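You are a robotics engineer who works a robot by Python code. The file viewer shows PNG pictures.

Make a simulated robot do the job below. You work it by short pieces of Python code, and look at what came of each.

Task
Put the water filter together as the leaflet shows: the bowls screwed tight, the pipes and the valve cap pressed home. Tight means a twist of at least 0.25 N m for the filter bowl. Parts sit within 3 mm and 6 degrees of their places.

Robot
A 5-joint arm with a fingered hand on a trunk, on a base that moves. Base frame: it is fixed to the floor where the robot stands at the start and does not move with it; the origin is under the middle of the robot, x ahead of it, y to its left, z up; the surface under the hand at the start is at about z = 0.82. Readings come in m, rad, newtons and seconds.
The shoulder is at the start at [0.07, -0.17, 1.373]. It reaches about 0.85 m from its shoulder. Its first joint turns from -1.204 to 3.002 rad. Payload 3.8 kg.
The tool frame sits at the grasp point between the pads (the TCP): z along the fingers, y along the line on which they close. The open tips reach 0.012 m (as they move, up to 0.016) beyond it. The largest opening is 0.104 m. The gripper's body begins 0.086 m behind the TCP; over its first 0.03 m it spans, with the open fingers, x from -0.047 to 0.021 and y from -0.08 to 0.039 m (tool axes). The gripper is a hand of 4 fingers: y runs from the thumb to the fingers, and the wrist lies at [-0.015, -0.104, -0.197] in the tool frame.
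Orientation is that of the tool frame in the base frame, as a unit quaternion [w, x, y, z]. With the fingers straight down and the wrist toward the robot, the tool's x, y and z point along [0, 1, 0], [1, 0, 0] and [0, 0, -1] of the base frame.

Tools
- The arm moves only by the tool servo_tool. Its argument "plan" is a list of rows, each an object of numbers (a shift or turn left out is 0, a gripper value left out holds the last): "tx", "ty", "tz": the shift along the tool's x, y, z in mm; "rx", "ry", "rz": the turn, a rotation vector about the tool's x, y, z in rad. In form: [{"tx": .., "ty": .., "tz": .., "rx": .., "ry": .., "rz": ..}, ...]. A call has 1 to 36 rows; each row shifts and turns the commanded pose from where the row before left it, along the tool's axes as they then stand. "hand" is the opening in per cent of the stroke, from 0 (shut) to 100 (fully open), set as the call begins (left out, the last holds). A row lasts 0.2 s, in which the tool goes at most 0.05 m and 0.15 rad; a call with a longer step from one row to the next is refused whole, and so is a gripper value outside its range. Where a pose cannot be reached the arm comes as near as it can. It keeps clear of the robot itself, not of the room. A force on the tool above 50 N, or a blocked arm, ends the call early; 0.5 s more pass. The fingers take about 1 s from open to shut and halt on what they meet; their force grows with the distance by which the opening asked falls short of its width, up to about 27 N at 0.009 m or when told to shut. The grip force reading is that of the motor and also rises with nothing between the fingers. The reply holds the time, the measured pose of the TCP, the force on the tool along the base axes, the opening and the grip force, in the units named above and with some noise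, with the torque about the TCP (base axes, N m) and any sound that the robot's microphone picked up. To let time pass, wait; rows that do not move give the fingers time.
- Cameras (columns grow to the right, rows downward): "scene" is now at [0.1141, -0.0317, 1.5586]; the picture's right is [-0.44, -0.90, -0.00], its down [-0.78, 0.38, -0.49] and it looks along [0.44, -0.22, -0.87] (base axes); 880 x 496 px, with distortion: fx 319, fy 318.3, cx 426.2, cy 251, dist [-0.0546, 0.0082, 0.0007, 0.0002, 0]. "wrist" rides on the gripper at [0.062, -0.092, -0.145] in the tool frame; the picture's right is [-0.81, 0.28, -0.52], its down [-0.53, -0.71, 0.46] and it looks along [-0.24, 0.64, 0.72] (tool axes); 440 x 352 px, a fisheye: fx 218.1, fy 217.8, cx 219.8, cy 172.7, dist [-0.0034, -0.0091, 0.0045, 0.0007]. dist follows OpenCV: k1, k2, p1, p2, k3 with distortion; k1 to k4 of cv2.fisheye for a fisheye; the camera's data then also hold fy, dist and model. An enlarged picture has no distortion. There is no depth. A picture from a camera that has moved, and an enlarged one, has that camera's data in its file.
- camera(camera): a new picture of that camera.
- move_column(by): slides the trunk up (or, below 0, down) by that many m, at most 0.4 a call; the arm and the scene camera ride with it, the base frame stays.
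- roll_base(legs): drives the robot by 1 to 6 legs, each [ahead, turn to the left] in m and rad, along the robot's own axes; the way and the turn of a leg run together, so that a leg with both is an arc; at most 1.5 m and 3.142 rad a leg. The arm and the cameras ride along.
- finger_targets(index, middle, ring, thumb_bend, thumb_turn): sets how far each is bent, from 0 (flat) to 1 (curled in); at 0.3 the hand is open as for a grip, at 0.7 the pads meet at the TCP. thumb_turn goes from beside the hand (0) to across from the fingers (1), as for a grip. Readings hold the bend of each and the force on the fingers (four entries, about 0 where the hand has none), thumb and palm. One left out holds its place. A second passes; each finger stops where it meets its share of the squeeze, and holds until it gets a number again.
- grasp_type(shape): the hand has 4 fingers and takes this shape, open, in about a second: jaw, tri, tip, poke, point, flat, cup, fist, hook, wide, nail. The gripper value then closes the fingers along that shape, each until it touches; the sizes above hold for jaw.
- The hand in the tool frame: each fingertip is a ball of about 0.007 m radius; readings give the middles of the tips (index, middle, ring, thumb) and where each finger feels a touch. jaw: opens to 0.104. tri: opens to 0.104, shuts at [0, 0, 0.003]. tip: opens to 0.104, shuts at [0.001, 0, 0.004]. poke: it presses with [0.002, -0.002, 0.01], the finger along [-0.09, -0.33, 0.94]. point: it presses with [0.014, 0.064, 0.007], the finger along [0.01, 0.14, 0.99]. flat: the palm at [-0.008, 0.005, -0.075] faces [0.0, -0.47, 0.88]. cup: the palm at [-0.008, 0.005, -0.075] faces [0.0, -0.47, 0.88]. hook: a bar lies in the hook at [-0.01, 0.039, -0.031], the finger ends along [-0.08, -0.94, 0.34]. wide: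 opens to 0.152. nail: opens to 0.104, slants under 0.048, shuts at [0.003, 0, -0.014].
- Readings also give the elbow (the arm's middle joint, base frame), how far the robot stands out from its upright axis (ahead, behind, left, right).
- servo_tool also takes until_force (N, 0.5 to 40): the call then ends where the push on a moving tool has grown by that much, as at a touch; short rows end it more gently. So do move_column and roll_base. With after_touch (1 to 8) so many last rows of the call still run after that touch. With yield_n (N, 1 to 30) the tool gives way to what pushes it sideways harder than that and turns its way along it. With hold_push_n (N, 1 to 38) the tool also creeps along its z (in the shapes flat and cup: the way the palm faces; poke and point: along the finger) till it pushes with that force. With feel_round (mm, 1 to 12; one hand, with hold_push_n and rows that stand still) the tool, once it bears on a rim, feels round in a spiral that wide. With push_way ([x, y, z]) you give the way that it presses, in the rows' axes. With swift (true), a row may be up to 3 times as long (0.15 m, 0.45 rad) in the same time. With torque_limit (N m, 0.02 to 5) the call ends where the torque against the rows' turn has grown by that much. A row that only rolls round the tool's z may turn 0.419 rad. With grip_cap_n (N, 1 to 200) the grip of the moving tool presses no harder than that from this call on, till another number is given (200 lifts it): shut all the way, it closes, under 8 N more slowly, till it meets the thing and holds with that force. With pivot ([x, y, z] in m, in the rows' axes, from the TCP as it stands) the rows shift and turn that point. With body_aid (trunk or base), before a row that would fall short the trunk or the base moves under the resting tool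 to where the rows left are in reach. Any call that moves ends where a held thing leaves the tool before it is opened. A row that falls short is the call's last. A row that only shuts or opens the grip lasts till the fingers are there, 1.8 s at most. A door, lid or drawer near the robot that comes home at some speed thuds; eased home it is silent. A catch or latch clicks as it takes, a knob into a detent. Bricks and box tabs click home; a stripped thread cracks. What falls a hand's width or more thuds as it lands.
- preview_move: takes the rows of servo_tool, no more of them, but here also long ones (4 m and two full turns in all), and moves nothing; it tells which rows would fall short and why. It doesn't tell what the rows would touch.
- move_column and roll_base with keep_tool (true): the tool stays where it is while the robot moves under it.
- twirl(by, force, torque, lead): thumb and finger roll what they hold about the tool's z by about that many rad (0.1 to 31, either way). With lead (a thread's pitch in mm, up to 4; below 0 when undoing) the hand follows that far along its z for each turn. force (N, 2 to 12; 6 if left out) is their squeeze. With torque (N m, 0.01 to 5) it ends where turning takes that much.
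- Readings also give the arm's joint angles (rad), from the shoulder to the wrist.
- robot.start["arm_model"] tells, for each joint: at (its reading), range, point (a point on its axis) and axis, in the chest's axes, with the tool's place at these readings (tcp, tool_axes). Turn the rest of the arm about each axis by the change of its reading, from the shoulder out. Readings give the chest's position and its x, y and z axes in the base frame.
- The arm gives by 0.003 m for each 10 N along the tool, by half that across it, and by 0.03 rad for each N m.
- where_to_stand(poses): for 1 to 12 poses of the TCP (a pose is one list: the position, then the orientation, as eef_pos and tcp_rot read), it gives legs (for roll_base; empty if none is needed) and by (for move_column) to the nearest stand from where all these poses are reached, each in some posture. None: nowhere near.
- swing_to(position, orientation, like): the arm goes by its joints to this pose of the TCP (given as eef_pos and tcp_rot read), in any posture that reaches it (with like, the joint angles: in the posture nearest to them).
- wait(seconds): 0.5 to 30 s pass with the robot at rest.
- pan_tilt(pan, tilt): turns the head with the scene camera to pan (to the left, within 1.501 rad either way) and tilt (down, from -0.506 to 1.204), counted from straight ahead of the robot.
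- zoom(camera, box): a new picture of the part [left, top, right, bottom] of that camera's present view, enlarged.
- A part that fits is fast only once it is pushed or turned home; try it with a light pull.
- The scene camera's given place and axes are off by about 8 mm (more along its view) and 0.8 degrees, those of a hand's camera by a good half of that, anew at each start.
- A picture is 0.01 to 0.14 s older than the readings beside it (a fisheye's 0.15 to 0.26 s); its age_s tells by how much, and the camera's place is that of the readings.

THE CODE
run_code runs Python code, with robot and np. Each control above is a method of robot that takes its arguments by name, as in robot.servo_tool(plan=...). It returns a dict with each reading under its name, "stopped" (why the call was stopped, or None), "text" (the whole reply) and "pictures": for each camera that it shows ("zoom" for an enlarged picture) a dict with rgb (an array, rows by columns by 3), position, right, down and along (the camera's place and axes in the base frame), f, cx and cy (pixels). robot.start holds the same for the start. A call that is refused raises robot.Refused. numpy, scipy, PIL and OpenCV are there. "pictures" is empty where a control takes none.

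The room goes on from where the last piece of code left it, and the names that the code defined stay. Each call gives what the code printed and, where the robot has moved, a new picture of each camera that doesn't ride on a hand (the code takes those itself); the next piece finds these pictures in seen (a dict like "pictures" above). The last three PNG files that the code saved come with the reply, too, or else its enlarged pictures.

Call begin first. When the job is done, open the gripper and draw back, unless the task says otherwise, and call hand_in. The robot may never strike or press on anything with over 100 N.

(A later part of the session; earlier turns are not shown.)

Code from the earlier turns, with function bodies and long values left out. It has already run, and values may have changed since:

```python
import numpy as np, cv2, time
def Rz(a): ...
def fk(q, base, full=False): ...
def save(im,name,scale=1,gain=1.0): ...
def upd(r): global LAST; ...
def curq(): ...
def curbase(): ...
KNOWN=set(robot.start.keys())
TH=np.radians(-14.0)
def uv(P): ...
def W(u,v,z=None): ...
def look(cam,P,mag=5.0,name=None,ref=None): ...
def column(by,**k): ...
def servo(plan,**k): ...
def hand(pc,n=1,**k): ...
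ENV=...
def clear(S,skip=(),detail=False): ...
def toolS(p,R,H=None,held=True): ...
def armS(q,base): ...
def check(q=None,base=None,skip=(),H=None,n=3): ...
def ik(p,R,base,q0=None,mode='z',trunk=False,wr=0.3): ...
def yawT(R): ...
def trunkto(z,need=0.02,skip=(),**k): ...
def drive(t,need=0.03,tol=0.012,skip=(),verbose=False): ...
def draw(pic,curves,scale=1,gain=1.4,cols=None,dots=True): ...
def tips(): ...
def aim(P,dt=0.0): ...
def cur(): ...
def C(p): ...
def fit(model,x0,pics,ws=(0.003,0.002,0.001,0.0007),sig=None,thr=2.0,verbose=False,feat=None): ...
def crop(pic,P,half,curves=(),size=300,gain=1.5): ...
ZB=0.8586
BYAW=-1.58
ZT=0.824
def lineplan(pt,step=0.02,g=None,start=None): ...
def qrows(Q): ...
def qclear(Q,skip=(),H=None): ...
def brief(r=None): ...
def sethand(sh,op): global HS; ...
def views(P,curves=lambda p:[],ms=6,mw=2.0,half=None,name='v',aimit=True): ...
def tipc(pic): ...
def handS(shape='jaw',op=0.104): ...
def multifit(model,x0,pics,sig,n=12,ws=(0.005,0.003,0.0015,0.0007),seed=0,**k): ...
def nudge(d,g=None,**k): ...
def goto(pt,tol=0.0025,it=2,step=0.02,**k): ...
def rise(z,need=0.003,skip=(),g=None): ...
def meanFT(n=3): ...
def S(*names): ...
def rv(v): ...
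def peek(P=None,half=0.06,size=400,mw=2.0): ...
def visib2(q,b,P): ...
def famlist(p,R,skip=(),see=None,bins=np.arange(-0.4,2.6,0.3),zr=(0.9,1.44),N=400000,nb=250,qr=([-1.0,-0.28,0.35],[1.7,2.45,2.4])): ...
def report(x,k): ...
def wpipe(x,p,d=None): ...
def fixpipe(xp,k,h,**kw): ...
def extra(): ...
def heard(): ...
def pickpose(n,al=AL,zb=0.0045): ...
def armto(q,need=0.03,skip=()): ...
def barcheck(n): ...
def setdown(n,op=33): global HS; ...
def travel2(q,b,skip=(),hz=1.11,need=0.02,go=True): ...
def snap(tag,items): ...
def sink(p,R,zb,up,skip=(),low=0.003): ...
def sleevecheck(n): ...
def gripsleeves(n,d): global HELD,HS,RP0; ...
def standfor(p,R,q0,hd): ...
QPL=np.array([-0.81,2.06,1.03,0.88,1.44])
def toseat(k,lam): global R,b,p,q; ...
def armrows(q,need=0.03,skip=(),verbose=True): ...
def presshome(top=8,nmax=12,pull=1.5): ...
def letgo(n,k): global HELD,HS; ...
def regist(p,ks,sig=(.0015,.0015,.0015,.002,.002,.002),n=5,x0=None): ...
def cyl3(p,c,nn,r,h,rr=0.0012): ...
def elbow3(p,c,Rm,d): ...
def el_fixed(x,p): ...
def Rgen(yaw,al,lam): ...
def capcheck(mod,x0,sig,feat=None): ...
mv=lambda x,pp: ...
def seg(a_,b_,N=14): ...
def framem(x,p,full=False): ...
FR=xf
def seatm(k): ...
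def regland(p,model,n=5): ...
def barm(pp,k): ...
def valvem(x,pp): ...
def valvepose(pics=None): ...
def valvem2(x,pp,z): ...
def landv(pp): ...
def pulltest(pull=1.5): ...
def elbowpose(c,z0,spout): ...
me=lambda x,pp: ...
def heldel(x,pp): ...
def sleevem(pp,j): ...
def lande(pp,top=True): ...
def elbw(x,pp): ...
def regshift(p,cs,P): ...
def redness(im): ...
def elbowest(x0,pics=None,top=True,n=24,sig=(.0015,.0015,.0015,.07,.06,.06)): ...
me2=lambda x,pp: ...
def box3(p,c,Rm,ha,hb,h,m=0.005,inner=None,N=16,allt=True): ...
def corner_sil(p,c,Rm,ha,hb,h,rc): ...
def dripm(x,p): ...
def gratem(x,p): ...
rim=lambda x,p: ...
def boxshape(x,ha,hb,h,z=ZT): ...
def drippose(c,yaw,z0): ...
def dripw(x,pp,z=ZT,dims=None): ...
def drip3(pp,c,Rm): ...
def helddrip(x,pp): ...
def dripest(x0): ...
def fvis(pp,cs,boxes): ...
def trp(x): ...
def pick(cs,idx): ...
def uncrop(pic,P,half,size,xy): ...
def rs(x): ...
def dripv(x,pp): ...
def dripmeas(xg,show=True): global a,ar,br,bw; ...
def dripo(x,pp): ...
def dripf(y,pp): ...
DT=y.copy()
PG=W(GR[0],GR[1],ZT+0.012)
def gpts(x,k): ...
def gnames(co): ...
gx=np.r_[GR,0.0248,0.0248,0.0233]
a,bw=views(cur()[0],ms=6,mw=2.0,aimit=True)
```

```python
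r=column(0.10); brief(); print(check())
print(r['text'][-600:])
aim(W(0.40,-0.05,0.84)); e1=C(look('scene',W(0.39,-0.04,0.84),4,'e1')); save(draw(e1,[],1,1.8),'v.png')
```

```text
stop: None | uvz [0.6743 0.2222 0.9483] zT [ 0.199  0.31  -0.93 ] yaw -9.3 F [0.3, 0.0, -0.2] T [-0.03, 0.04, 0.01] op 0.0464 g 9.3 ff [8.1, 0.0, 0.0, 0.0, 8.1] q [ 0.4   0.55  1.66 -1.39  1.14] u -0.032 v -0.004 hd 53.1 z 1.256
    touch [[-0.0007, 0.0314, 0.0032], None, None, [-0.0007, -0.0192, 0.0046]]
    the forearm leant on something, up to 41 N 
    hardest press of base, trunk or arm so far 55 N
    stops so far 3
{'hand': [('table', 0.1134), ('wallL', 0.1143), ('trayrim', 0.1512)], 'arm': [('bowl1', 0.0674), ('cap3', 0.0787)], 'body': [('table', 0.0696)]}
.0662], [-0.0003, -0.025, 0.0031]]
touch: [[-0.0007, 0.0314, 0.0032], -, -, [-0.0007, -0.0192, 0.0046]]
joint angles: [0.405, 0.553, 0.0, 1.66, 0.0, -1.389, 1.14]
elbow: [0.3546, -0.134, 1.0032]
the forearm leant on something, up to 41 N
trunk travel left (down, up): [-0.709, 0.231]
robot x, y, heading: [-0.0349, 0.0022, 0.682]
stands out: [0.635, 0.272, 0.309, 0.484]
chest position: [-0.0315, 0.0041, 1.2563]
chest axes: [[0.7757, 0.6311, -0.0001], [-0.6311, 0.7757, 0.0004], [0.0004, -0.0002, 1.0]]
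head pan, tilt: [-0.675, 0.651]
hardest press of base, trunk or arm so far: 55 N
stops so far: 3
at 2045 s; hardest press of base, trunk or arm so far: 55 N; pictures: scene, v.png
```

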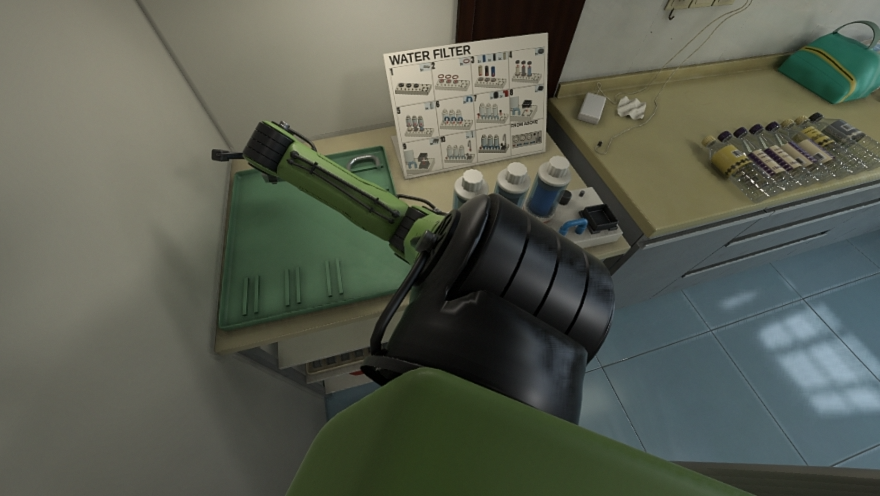

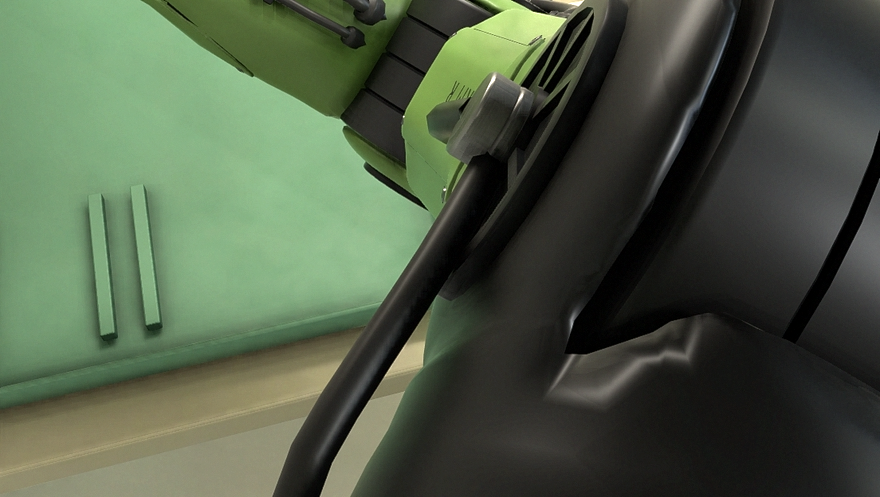

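```python
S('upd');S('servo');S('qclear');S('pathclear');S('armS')
ARMNEED=0.015
def armgap(q,b): return clear(armS(q,b)[0],(),1)[0]
def column(by,**k):
    b0=curbase(); b1=b0.copy(); b1[3]+=by; g0=armgap(curq(),b0); g1=armgap(curq(),b1)
    if g1[1]<ARMNEED and g1[1]<g0[1]-1e-4: raise RuntimeError('column: arm too close %s'%(g1,))
    r=upd(robot.move_column(by=float(by),**k))
    if r['stopped'] and 'blocked' in r['stopped']: raise RuntimeError(r['stopped'])
    return r
def line(pt,step=0.02,g=None,need=0.004,skip=(),**k):
    Q,err=lineplan(pt,step,g)
    if err>0.001: raise RuntimeError('line not reachable %.4f'%err)
    if need is not None:
        m=qclear(Q,skip)
        if m[0]<need: raise RuntimeError('line too close %s'%(m,))
    b_=curbase(); G_=[armgap(q_,b_) for q_ in Q]; gm=min(G_,key=lambda t_:t_[1])
    if gm[1]<ARMNEED and gm[1]<G_[0][1]-1e-3: raise RuntimeError('line: arm too close %s'%(gm,))
    rows=qrows(Q)
    while rows:
        r=servo(rows[:36],**k); rows=rows[36:]
        if r['stopped']:
            if 'blocked' in r['stopped']: raise RuntimeError(r['stopped'])
            break
    return r
KNOWN=set(KNOWN)|{'hardest press of base, trunk or arm so far','stops so far'}
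gcur=cur()[1].T@[0,0,1.]
for dzt in (0,0.03,0.06):
    bb=curbase(); bb[3]+=dzt
    q,e=ik(W(0.674,0.222,0.842),cur()[1],bb); print(dzt,q.round(2),'%.4f'%e,round(yawT(fk(q,bb)[1]),1),clear(armS(q,bb)[0],(),3))
```

```text
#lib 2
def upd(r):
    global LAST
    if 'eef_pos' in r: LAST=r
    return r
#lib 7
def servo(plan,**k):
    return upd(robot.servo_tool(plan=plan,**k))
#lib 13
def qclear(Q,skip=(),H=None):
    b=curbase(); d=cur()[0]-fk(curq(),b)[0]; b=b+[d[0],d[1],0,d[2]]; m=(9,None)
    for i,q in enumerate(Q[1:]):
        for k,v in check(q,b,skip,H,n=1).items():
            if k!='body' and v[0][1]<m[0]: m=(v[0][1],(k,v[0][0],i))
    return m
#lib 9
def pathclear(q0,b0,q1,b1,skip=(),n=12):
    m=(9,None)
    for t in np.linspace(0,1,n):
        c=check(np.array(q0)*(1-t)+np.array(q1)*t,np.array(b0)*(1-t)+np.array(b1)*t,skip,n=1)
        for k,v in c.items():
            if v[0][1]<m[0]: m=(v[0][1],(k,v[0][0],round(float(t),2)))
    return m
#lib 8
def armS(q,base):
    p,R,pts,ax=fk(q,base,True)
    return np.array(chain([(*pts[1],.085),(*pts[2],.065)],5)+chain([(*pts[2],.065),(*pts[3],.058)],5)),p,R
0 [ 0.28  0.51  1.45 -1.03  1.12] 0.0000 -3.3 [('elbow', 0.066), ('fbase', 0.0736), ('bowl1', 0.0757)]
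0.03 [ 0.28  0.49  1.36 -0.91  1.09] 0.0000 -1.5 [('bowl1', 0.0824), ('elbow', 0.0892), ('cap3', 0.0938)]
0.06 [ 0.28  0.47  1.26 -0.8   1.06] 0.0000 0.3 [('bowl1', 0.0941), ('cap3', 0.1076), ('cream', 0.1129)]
at 2045 s; hardest press of base, trunk or arm so far: 55 N; pictures: none, as the robot has not moved
```

```python
column(0.03)
goto(W(0.674,0.222,0.856),g=gcur,need=0.01,tol=0.003); brief(); print(check())
for i in range(9):
    r=column(-0.002,until_force=2); F,T=meanFT(2); print(uv(cur()[0]).round(4),r['stopped'],F.round(2))
    if F[2]>0.6: break
brief()
a,bw=views(cur()[0],ms=6,mw=2.0,aimit=True)
save(np.hstack([crop(a,cur()[0],0.06,(),700,2.2),crop(bw,cur()[0],0.06,(),700,2.)]),'v.png')
```

```text
stop: None | uvz [0.6735 0.2209 0.8572] zT [ 0.159  0.335 -0.929] yaw -2.2 F [0.3, 0.3, -0.6] T [0.0, 0.0, 0.03] op 0.0464 g 9.2 ff [8.0, 0.0, 0.0, 0.0, 8.1] q [ 0.28  0.5   1.42 -0.98  1.1 ] u -0.033 v -0.005 hd 53.1 z 1.284
    touch [[-0.0001, 0.0302, 0.0034], None, None, [-0.0006, -0.0204, 0.0041]]
{'hand': [('table', 0.0231), ('spout', 0.0991), ('trayrim', 0.1059)], 'arm': [('bowl1', 0.0797), ('elbow', 0.0875)], 'body': [('table', 0.0711)]}
[0.674  0.2206 0.8555] None [ 0.1  -0.07 -0.43]
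[0.6739 0.2216 0.8531] None [ 0.12 -0.44 -0.22]
[0.6749 0.2198 0.8506] None [ 0.11  0.1  -0.32]
[0.6745 0.2211 0.8502] None [ 0.22  0.09 -0.6 ]
[0.6761 0.2214 0.8465] None [-0.18 -0.2  -0.44]
[0.6746 0.2203 0.8447] None [ 0.07 -0.02 -0.34]
[0.6733 0.2207 0.8424] None [ 0.12 -0.07  0.7 ]
stop: None | uvz [0.6733 0.2207 0.8424] zT [ 0.159  0.337 -0.928] yaw -2.2 F [-0.26, -0.14, 0.61] T [0.0, -0.07, 0.01] op 0.0465 g 9.4 ff [8.0, 0.1, 0.1, 0.0, 8.2] q [ 0.28  0.49  1.4  -0.96  1.1 ] u -0.032 v -0.005 hd 53.1 z 1.274
    touch [[-0.001, 0.0304, 0.0034], None, None, [-0.0006, -0.0205, 0.0034]]
at 2061 s; hardest press of base, trunk or arm so far: 55 N; pictures: scene, v.png
```

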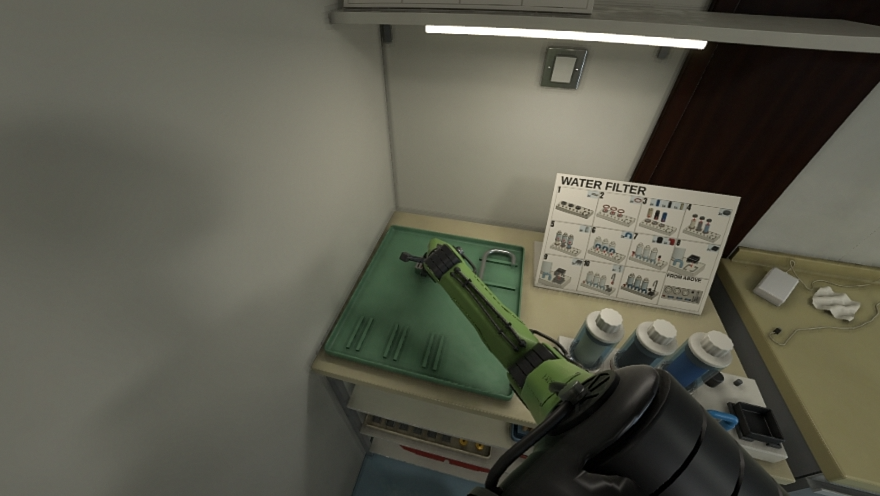

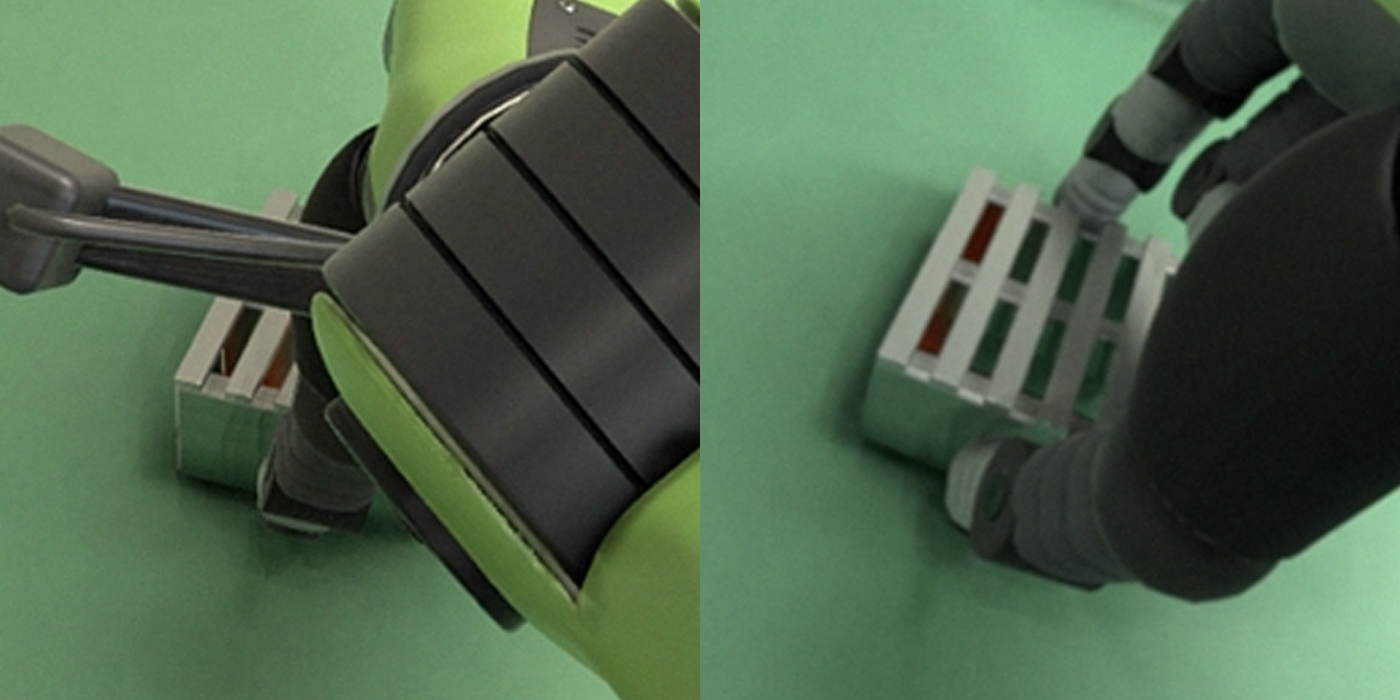

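```python
hand(62,3); brief()
column(0.012,until_force=3); column(0.05,until_force=4); brief()
GR=np.array([0.679,0.222,np.radians(-2.5)]); PG=W(GR[0],GR[1],ZT+0.012)
a,bw=views(PG,ms=6,mw=2.0,aimit=False)
def gratem2(x,pp):
    c=W(x[0],x[1],ZT); Rm=Rz(TH+x[2]); ha=hb=0.0248; h=0.0233; L=lambda a_,b_,z:c+Rm@[a_,b_,z]
    return [seg(L(-ha+0.004,hb,h),L(ha-0.004,hb,h)),seg(L(-ha,hb,0.003),L(-ha,hb,h-0.003),10),seg(L(-ha,-hb+0.002,h-0.002),L(-ha,hb-0.002,h-0.002)),seg(L(-ha,-hb+0.004,0),L(-ha,hb-0.004,0)),seg(L(-ha+0.004,-hb,h-0.001),L(ha-0.004,-hb,h-0.001))]
save(np.hstack([crop(a,PG,0.06,gratem2(GR,a),700,2.2),crop(bw,PG,0.06,gratem2(GR,bw),700,2.)]),'v.png')
ENV['grate']=boxshape(GR,0.025,0.025,0.024)
HS=handS('tri',0.064)
RG=Rgen(-2.5,0,0); pG=W(GR[0],GR[1],ZT+0.0215)
see=[W(GR[0]-0.025,GR[1]+s*0.02,ZT+0.01) for s in (1,-1)]+[W(GR[0],GR[1]+0.025,ZT+0.02)]
FL=famlist(pG,RG,skip=('grate',),see=see,bins=np.array([-0.3,-0.1,0.05,0.2,0.4,0.7]))
```

```text
stop: None | uvz [0.6743 0.222  0.8442] zT [ 0.156  0.337 -0.928] yaw -2.3 F [0.12, -0.15, 0.46] T [0.02, 0.03, 0.01] op 0.0661 g 0.1 ff [0.0, 0.0, 0.1, 0.0, 1.1] q [ 0.28  0.49  1.4  -0.97  1.1 ] u -0.032 v -0.005 hd 53.1 z 1.274
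    touch [None, None, None, [-0.0046, -0.0445, 0.0113]]
stop: None | uvz [0.6753 0.2206 0.9058] zT [ 0.159  0.337 -0.928] yaw -2.2 F [-0.5, -0.7, 0.4] T [-0.03, -0.02, 0.02] op 0.0663 g 0.0 ff [0.0, 0.1, 0.0, 0.0, 0.1] q [ 0.28  0.49  1.4  -0.96  1.1 ] u -0.031 v -0.006 hd 53.1 z 1.334
0 sc 2.64 [ 0.77  0.62  0.97 -1.35  0.77] u -0.102 v -0.041 hd 61.6 z 1.176 ('trayrim', 0.0984) vis 0.006
at 2068 s; hardest press of base, trunk or arm so far: 55 N; pictures: scene, v.png
```

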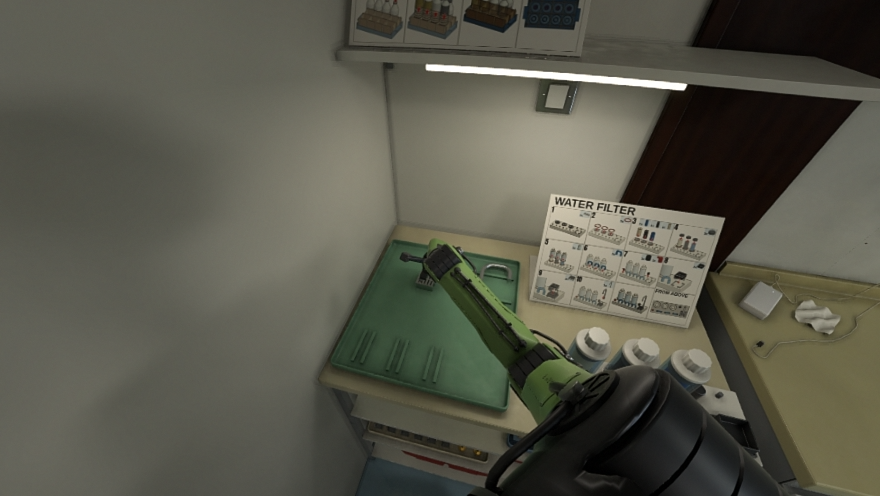

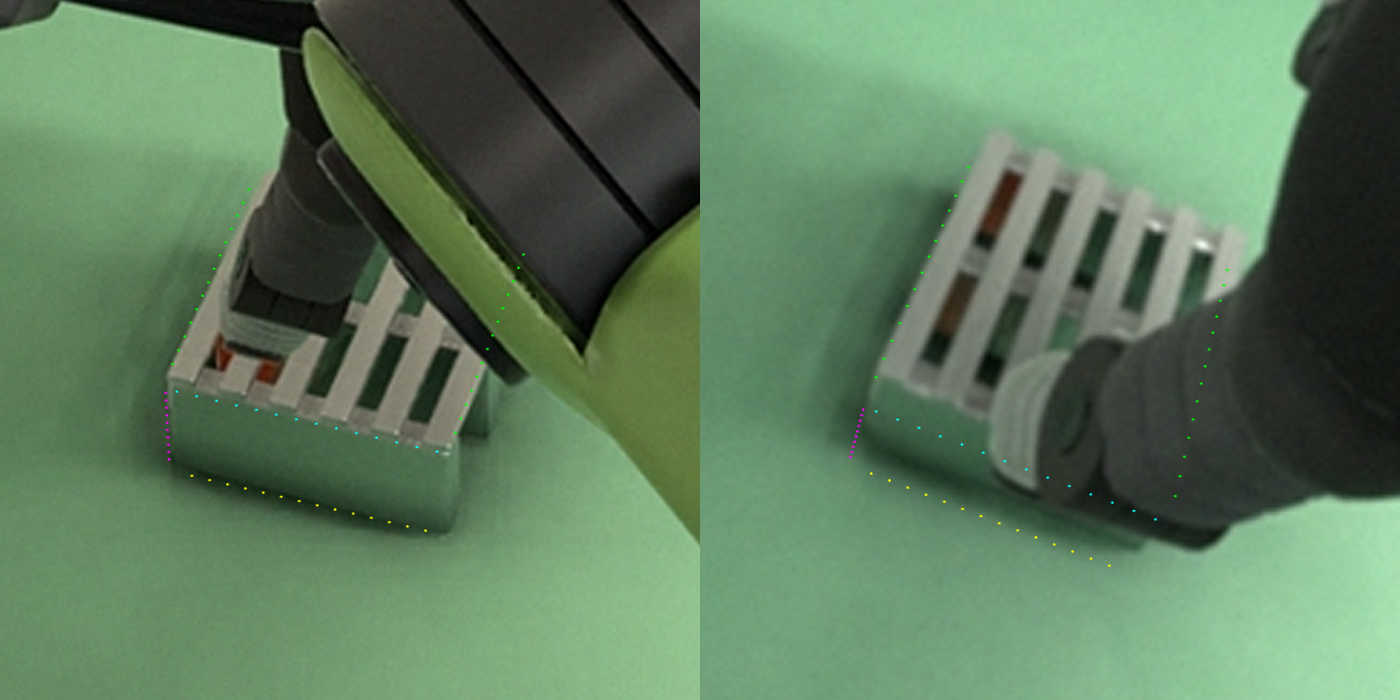

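```python
gy=multifit(lambda x,pp:[gratem2(x,pp)[0][:12]]+gratem2(x,pp)[1:4]+[gratem2(x,pp)[4][:6]],GR,[a],[.002,.002,.04],n=10); print(gy.round(4),np.degrees(gy[2]),fit.info)
GR=gy; RG=Rgen(np.degrees(GR[2]),0,0); pG=W(GR[0],GR[1],ZT+0.0225); PG=W(GR[0],GR[1],ZT+0.012)
FL=famlist(pG,RG,skip=('grate',),see=see,bins=np.array([0.4,0.75])); sc,qG,bG=FL[0][:3]
sethand('tri',0.066)
qh,e=ik(pG+W(-0.04,-0.05,0),RG,bG,qG); print(qh.round(2),e)
travel2(qh,bG,hz=1.11,need=0.025); brief()
bb=curbase(); zup=bb[3]-bG[3]; q,e=ik(pG+[0,0,zup],RG,bb,qG); print(q.round(2),e,yawT(fk(q,bb)[1]),zup)
```

```text
[ 0.6798  0.2212 -0.0805] -4.609888433549884 inl 0.59 med 0.20mm
0 sc 2.64 [ 0.77  0.62  0.97 -1.35  0.77] u -0.111 v -0.013 hd 59.5 z 1.177 ('trayrim', 0.0997) vis 0.006
[ 0.58  0.68  1.27 -1.63  1.07] 6.532733650847075e-12
travel TAD 0.038
stop: None | uvz [0.6377 0.1663 1.1068] zT [ 0.  0. -1.] yaw -19.9 F [-0.7, 0.5, 0.7] T [0.01, -0.01, 0.0] op 0.0677 g 0.0 ff [0.0, 0.1, 0.0, 0.0, 0.0] q [ 0.58  0.68  1.27 -1.62  1.07] u -0.112 v -0.014 hd 59.5 z 1.440
[ 0.78  0.62  0.96 -1.34  0.76] 6.6471497974913545e-15 -4.286033307365275 0.263073567789597
at 2082 s; hardest press of base, trunk or arm so far: 55 N; pictures: scene
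```

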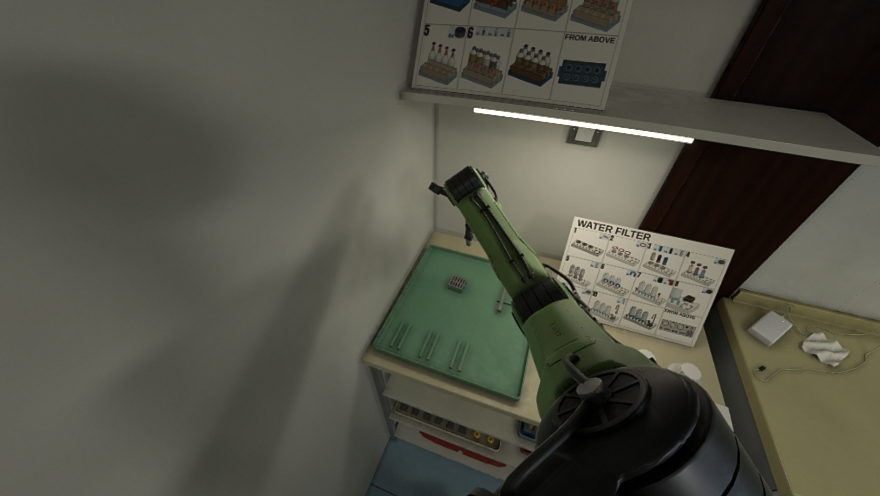

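```python
trunkto(bG[3]+0.12,need=0.02)
a,bw=views(PG,ms=6,mw=2.5,aimit=True)
GD=[0.0248,0.0248,0.0233,0.0048]
def grate3(pp,c,Rm,d=None,sl=range(6),frac=(0,1)):
    """slats along the grate's x; ribs along its y"""
    ha,hb,h,sw=GD if d is None else d; L=lambda a_,b_,z:c+Rm@[a_,b_,z]; cam=Rm.T@(pp['position']-c); o=[]; pitch=(2*hb-sw)/5
    for i in sl:
        yc=hb-sw/2-i*pitch; far=-np.sign(cam[1]-yc)
        for x0_,x1_ in ((-ha+0.006,-0.004),(0.004,ha-0.006)):
            o.append(seg(L(x0_,yc+far*sw/2,h),L(x1_,yc+far*sw/2,h),8))
        s_=-np.sign(cam[0]); o.append(seg(L(s_*ha,yc-sw/2+0.001,h),L(s_*ha,yc+sw/2-0.001,h),4))
    s_=np.sign(cam[0])
    o.append(seg(L(s_*ha,-hb+0.004,0),L(s_*ha,hb-0.004,0),16))
    o+=corner_sil(pp,c,Rm,ha,hb,h-0.003,0.0004)
    return o
gm=lambda x,pp:grate3(pp,W(x[0],x[1],ZT),Rz(TH+x[2]),x[3:7])
gy=multifit(gm,np.r_[GR,GD],[a],[.001,.001,.02,.0004,.0004,.0005,.0003],n=12,ws=(0.002,0.001,0.0006)); print(gy.round(4),np.degrees(gy[2]),fit.info)
save(np.hstack([crop(a,PG,0.05,gm(gy,a),700,2.2),crop(bw,PG,0.05,gm(gy,bw),700,2.)]),'v.png')
```

```text
[ 0.6807  0.2216 -0.077   0.0248  0.0249  0.0227  0.0048] -4.412856670183665 inl 0.96 med 0.04mm
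at 2086 s; hardest press of base, trunk or arm so far: 55 N; pictures: scene, v.png
```

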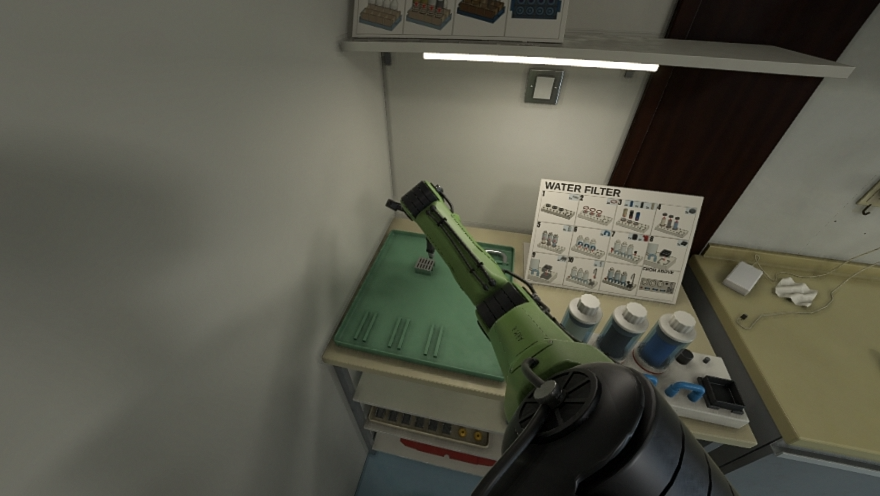

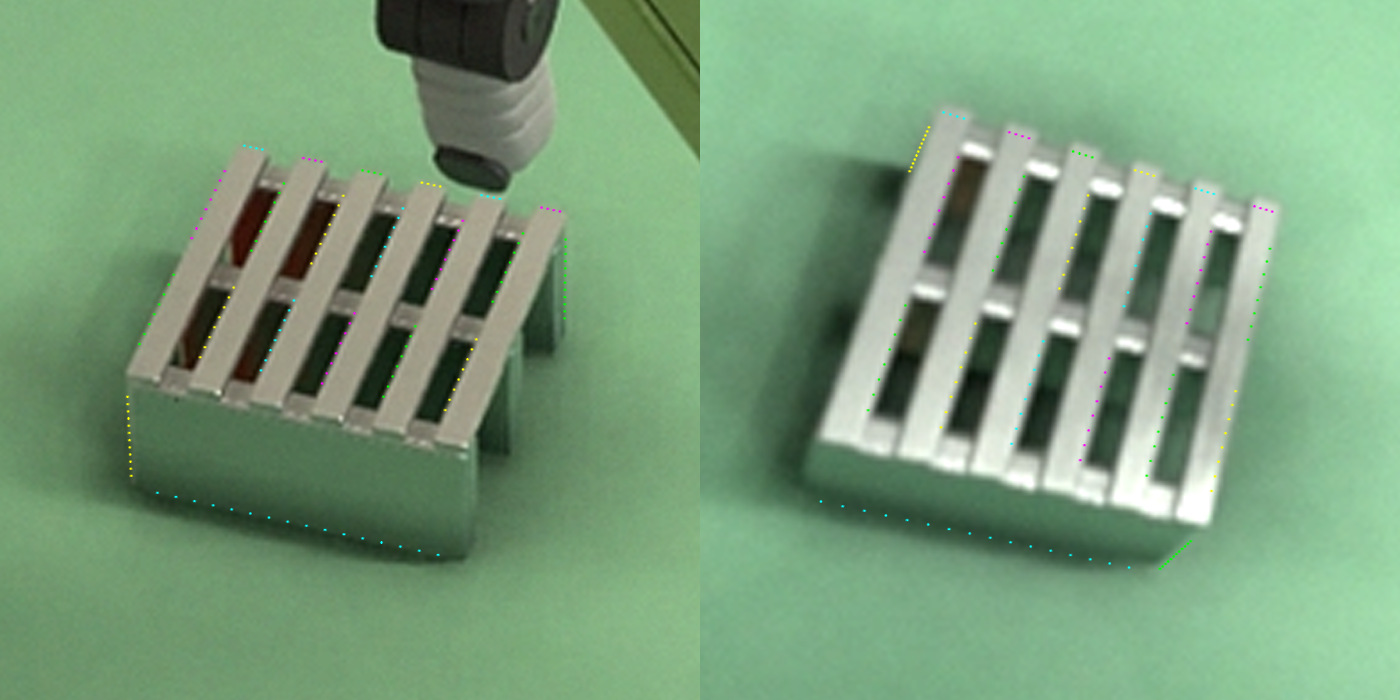

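```python
GR=gy[:3].copy(); GD=list(gy[3:7]); RG=Rgen(np.degrees(GR[2]),0,0); pG=W(GR[0],GR[1],ZT+0.0215)+RG@[0.001,0,0]
zup=curbase()[3]-bG[3]
goto(pG+[0,0,zup],g=np.array([0,0,-1.]),need=0.01,tol=0.001,it=3); brief()
column(pG[2]+0.02-cur()[0][2],until_force=3); brief()
goto(pG+[0,0,0.02],g=np.array([0,0,-1.]),need=0.001,tol=0.001,it=2,skip=('grate',)); 
column(pG[2]-cur()[0][2],until_force=2.5); meanFT(2); brief()
a,bw=views(PG,ms=6,mw=2.0,aimit=True)
save(np.hstack([crop(a,PG,0.05,gm(gy,a)+tipc(a),700,2.2),crop(bw,PG,0.05,gm(gy,bw)+tipc(bw),700,2.)]),'v.png')
print([uv(t_).round(4) for t_ in tips()])
```

```text
stop: None | uvz [0.6808 0.2226 0.966 ] zT [-0.005 -0.003 -1.   ] yaw -3.6 F [-0.6, -0.9, 0.8] T [-0.02, 0.0, -0.05] op 0.0677 g 0.0 ff [0.1, 0.1, 0.0, 0.1, 0.0] q [ 0.79  0.62  0.94 -1.33  0.74] u -0.112 v -0.013 hd 59.6 z 1.298
stop: None | uvz [0.6805 0.2224 0.8657] zT [-0.005 -0.003 -1.   ] yaw -3.6 F [0.6, -0.7, 0.6] T [-0.04, 0.01, 0.02] op 0.0677 g 0.0 ff [0.1, 0.0, 0.0, 0.0, 0.1] q [ 0.79  0.62  0.94 -1.33  0.74] u -0.111 v -0.014 hd 59.6 z 1.199
stop: None | uvz [0.6791 0.2211 0.8459] zT [ 0.004 -0.001 -1.   ] yaw -3.6 F [0.02, 0.0, 0.15] T [0.01, -0.02, 0.01] op 0.0677 g 0.1 ff [0.0, 0.0, 0.0, 0.1, 0.1] q [ 0.78  0.62  0.95 -1.33  0.75] u -0.112 v -0.014 hd 59.6 z 1.181
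[array([0.72  , 0.2277, 0.8426]), array([0.7178, 0.2107, 0.8419]), array([0.6702, 0.1975, 0.9008]), array([0.6383, 0.223 , 0.8426])]
at 2100 s; hardest press of base, trunk or arm so far: 55 N; pictures: scene, v.png
```

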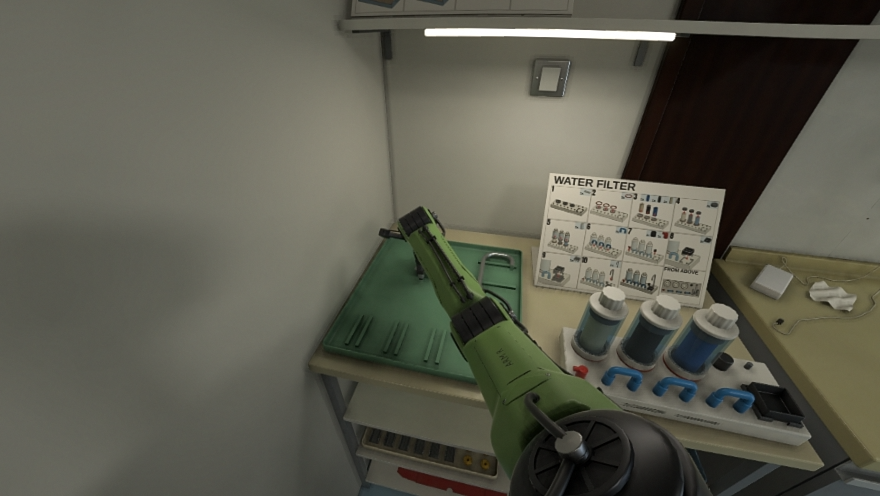

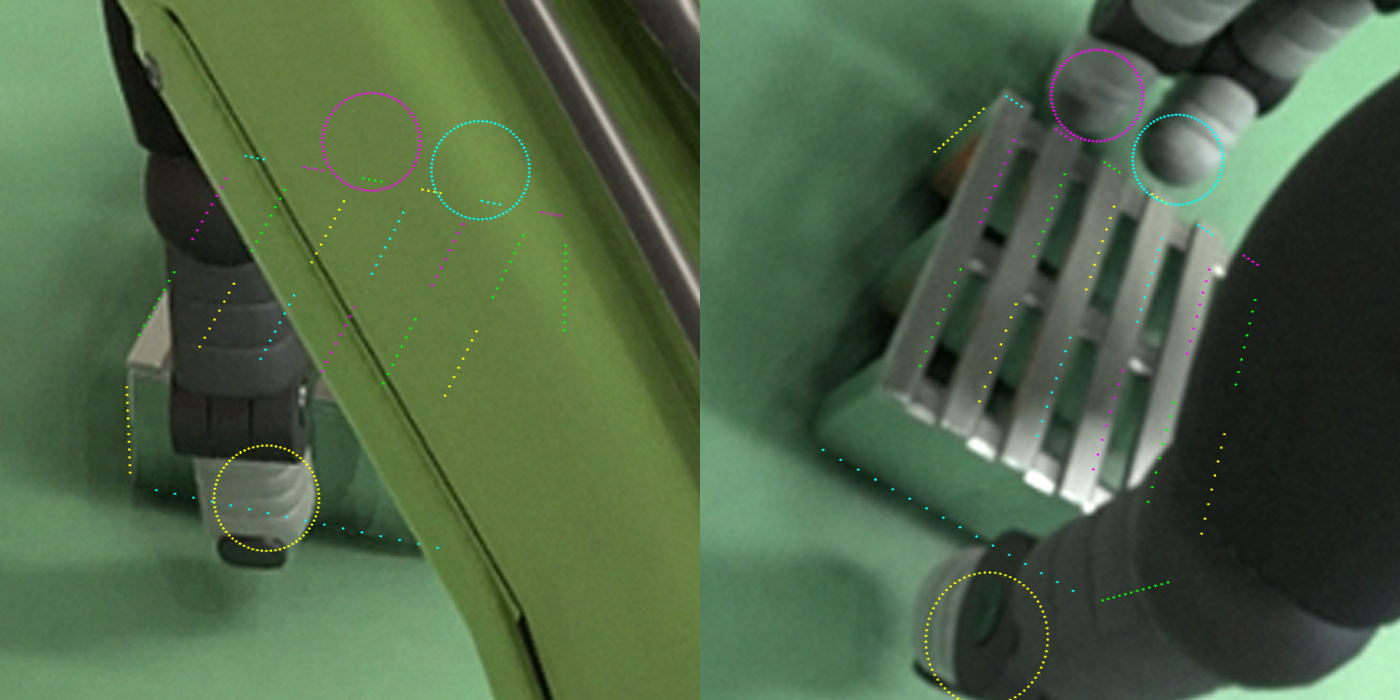

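```python
column(-0.001)
servo([{}]*7,hand=0,grip_cap_n=5); brief()
servo([{}]*3,hand=0,grip_cap_n=10); brief()
pg0,Rg0=cur()
column(0.02,until_force=4); print(meanFT(3)); brief()
a,bw=views(PG+[0,0,0.02],ms=6,mw=2.0,aimit=False)
save(np.hstack([crop(a,PG+[0,0,0.02],0.05,(),700,2.2),crop(bw,PG+[0,0,0.02],0.05,grate3(bw,W(GR[0],GR[1],ZT+0.02),Rz(TH+GR[2])),700,2.)]),'v.png')
```

```text
stop: None | uvz [0.6809 0.2212 0.8448] zT [ 0.004 -0.001 -1.   ] yaw -3.6 F [-0.03, 0.06, -0.02] T [-0.02, -0.01, -0.01] op 0.0452 g 4.9 ff [2.3, 2.9, 0.1, 0.0, 5.1] q [ 0.78  0.62  0.95 -1.33  0.75] u -0.113 v -0.014 hd 59.6 z 1.177
    touch [[0.0081, 0.0233, 0.0031], [-0.009, 0.0237, 0.0037], None, [0.0001, -0.0269, 0.0026]]
stop: None | uvz [0.681  0.2212 0.8449] zT [ 0.004 -0.001 -1.   ] yaw -3.6 F [0.21, -0.18, 0.16] T [0.01, 0.02, -0.01] op 0.044 g 10.1 ff [4.8, 4.8, 0.1, 0.0, 9.9] q [ 0.78  0.62  0.95 -1.33  0.75] u -0.113 v -0.014 hd 59.6 z 1.177
    touch [[0.0094, 0.0219, 0.0036], [-0.0073, 0.0232, 0.0047], None, [0.0, -0.0272, 0.0032]]
(array([ 0.0033, -0.0433, -0.5667]), array([-0.02  , -0.0167, -0.0333]))
stop: None | uvz [0.6804 0.2224 0.862 ] zT [ 0.003 -0.003 -1.   ] yaw -3.6 F [0.16, 0.08, -0.57] T [-0.04, -0.04, -0.01] op 0.0441 g 10.2 ff [4.7, 4.8, 0.0, 0.0, 9.6] q [ 0.78  0.62  0.96 -1.34  0.75] u -0.111 v -0.013 hd 59.6 z 1.194
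    touch [[0.0092, 0.023, 0.0047], [-0.0084, 0.0231, 0.0039], None, [-0.0004, -0.0269, 0.0029]]
at 2107 s; hardest press of base, trunk or arm so far: 55 N; pictures: scene, v.png
```

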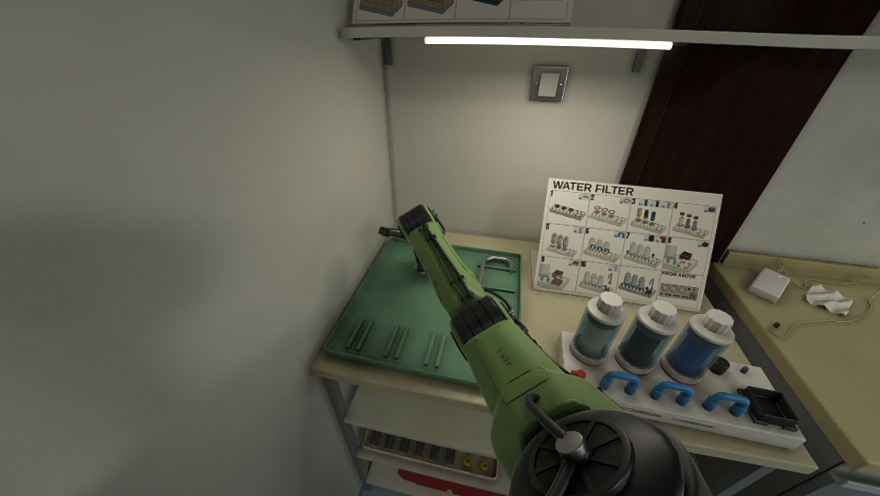

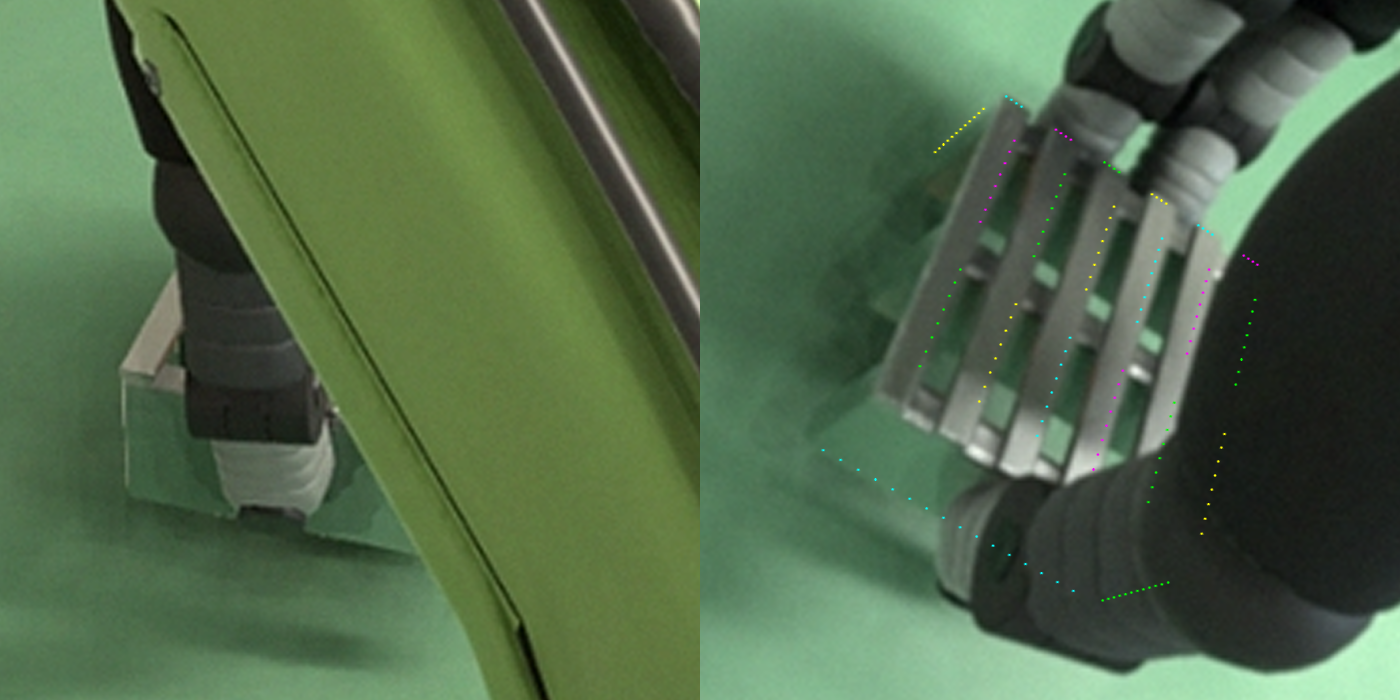

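```python
ENV['grate']=[('box',2,2.1,2,2.1,0,0.1)]
HS=handS('tri',0.05)
HELD=np.array([[sx*0.016,-0.002+sy*0.016,0.010,0.013] for sx in (-1,0,1) for sy in (-1,0,1)])
rise(1.10); brief()
RP=Rgen(BYAW+90.5,0,0); pP=W(FR[0],FR[1],ZB+0.0115+0.021)-RP@[0,-0.002,0]
print(QPL); qP,bP=standfor(pP,RP,np.array(QPL),48.8)
print(clear(toolS(pP,RP,handS('tri',0.06),False),(),4))
see=[W(FR[0]-0.029,FR[1]+s*0.02,ZB+0.02) for s in (1,-1)]+[W(FR[0],FR[1]+0.029,ZB+0.02)]
print(visib2(qP,bP,see))
travel2(qP,bP,hz=1.11,need=0.025,go=False)
```

```text
stop: None | uvz [0.6803 0.2219 1.1007] zT [ 0.003 -0.003 -1.   ] yaw -3.6 F [0.2, 0.8, -0.2] T [-0.02, 0.0, 0.0] op 0.0441 g 9.9 ff [4.8, 4.8, 0.1, 0.0, 9.7] q [ 0.78  0.62  0.95 -1.33  0.75] u -0.111 v -0.014 hd 59.6 z 1.434
    touch [[0.0093, 0.0233, 0.0035], [-0.0079, 0.0231, 0.0032], None, [0.0001, -0.0272, 0.0034]]
[-0.81  2.06  1.03  0.88  1.44]
stand [-0.84  2.02  1.08  0.93  1.48] u -0.314 v -0.481 hd 48.8 z 1.142 0.0000 {'hand': [('drip', -0.0145), ('frame', 0.0023)], 'arm': [('drip', 0.1603), ('bowl2', 0.1618)], 'body': [('table', 0.3523)]}
[('pipe2', -0.0004), ('drip', -0.0003), ('frame', 0.0139), ('nips', 0.014)]
0.06455562403571212
travel TAD 0.026
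at 2111 s; hardest press of base, trunk or arm so far: 55 N; pictures: scene
```

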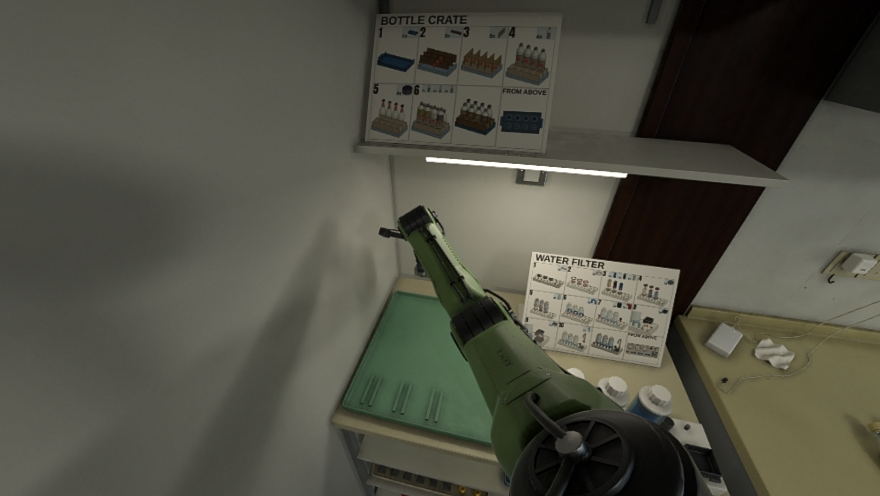

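```python
nudge([-0.06,-0.06,0.0],need=0.03); 
b1=curbase(); b1[:2]=W(-0.45,-0.45,0)[:2]; b1[2]=TH+np.radians(48.8)
drive(b1,need=0.03,verbose=True); brief()
travel2(qP,bP,hz=1.11,need=0.05,go=False)
```

```text
legs [[0.0, -0.13], [-0.552, 0.0], [0.0, -0.058]] (0.0691, ('hand', 'bowl1', 'u -0.290 v -0.244 hd 52.1 z 1.434'))
stop: None | uvz [ 0.3021 -0.4098  1.1014] zT [ 0.001 -0.002 -1.   ] yaw -33.5 F [-0.2, 0.5, -1.0] T [-0.02, 0.02, -0.04] op 0.0427 g 9.9 ff [5.0, 4.9, 0.1, 0.0, 10.0] q [ 0.53  0.69  1.37 -1.71  1.14] u -0.451 v -0.446 hd 48.8 z 1.433
    touch [[0.0094, 0.0237, 0.0045], [-0.008, 0.0225, 0.0039], None, [-0.0013, -0.0274, 0.0035]]
travel TAD 0.106
at 2118 s; hardest press of base, trunk or arm so far: 55 N; pictures: scene
```

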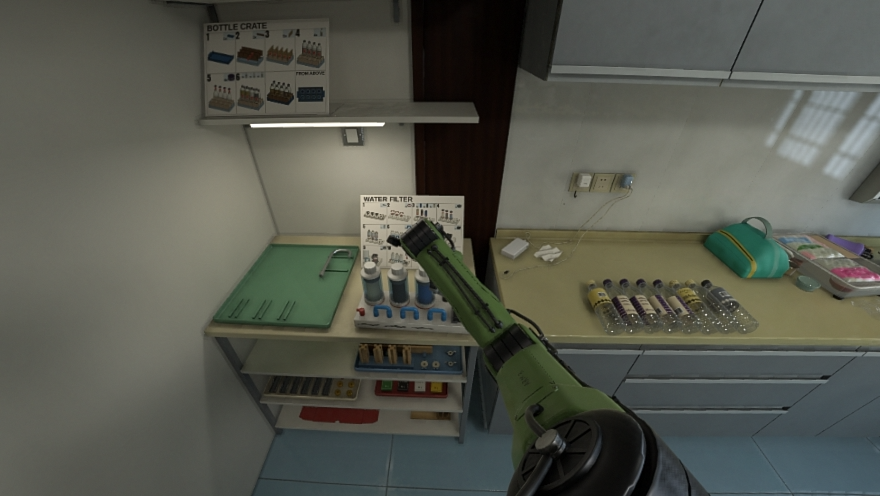

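```python
travel2(qP,bP,hz=1.11,need=0.05); brief()
bb=curbase(); zup=bb[3]-bP[3]; q,e=ik(pP+[0,0,zup],RP,bb,qP); print(q.round(2),e,yawT(fk(q,bb)[1]),zup)
a,bw,im=peek(half=0.06,size=500); save(im,'v.png')
```

```text
travel TAD 0.106
stop: None | uvz [ 0.405  -0.4722  1.1076] zT [ 0.    -0.002 -1.   ] yaw 88.5 F [0.9, 0.0, -2.0] T [0.0, 0.03, 0.0] op 0.0425 g 10.0 ff [5.0, 4.8, 0.0, 0.0, 9.9] q [-0.84  2.02  1.08  0.93  1.48] u -0.318 v -0.476 hd 48.8 z 1.361
    touch [[0.0091, 0.0229, 0.0042], [-0.0093, 0.023, 0.0041], None, [-0.0001, -0.0273, 0.0032]]
[-0.85  2.01  1.06  0.94  1.48] 3.9747983271991403e-13 87.63899556447703 0.2189718734399526
at 2141 s; hardest press of base, trunk or arm so far: 55 N; pictures: scene, v.png
```

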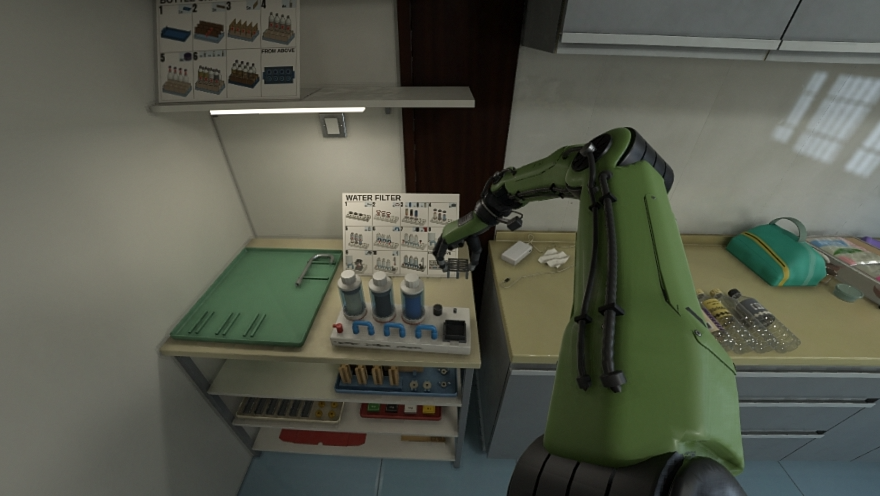

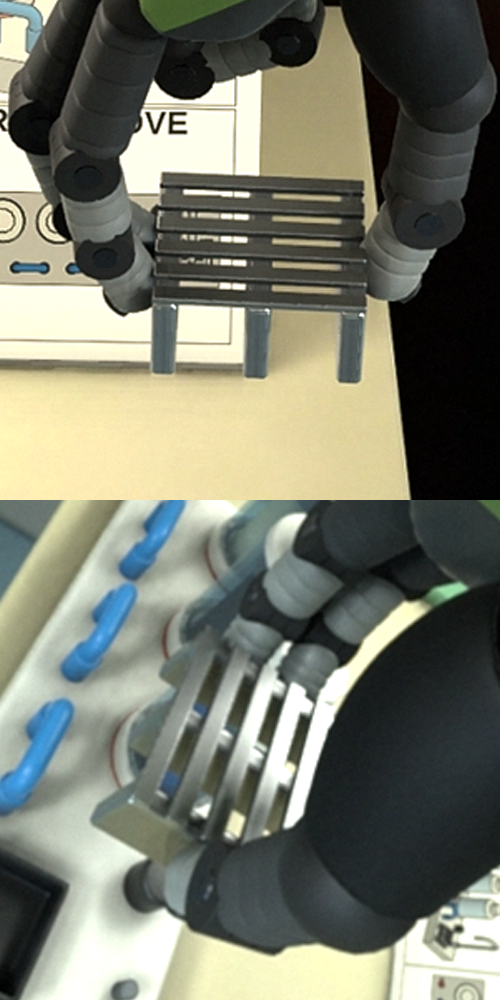

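```python
DOWN=np.array([0,0,-1.])
goto(pP+[0,0,zup],g=DOWN,need=0.02,tol=0.001,it=3); brief()
column(0.95-cur()[0][2]); column(0.916-cur()[0][2],until_force=3); meanFT(2); brief()
P=W(FR[0],FR[1],ZB+0.03)
a,bw=views(P,ms=6,mw=2.0,aimit=True)
def gpose(x): return W(x[0],x[1],x[2]),Rz(TH+x[3])@rv([x[4],x[5],0])
pp_,R_=cur(); c_=uv(pp_+R_@[0,-0.002,0.021]); xg=np.r_[c_,np.radians(yawT(R_)-0.5),0,0]
save(np.hstack([crop(a,P,0.06,grate3(a,*gpose(xg))+framem(FR,a)+dripf(DT,a),750,2.2),crop(bw,P,0.06,grate3(bw,*gpose(xg))+framem(FR,bw)+dripf(DT,bw),750,2.)]),'v.png')
```

```text
stop: None | uvz [ 0.4085 -0.4767  1.1102] zT [ 0.  0. -1.] yaw 87.7 F [-0.8, -0.4, -0.6] T [0.01, -0.01, 0.03] op 0.0425 g 10.0 ff [5.0, 4.8, 0.1, 0.0, 9.9] q [-0.84  2.02  1.06  0.94  1.49] u -0.319 v -0.475 hd 48.8 z 1.360
    touch [[0.0097, 0.0232, 0.0044], [-0.0087, 0.0237, 0.004], None, [0.0001, -0.0268, 0.003]]
stop: None | uvz [ 0.4086 -0.4754  0.9144] zT [ 0.002 -0.004 -1.   ] yaw 87.7 F [0.29, -0.03, -0.28] T [-0.03, -0.04, -0.01] op 0.0421 g 9.8 ff [5.1, 4.9, 0.0, 0.0, 9.9] q [-0.85  2.02  1.07  0.93  1.48] u -0.318 v -0.476 hd 48.8 z 1.166
    touch [[0.0096, 0.0238, 0.0041], [-0.0089, 0.0226, 0.0042], None, [0.0, -0.0275, 0.0027]]
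at 2149 s; hardest press of base, trunk or arm so far: 55 N; pictures: scene, v.png
```

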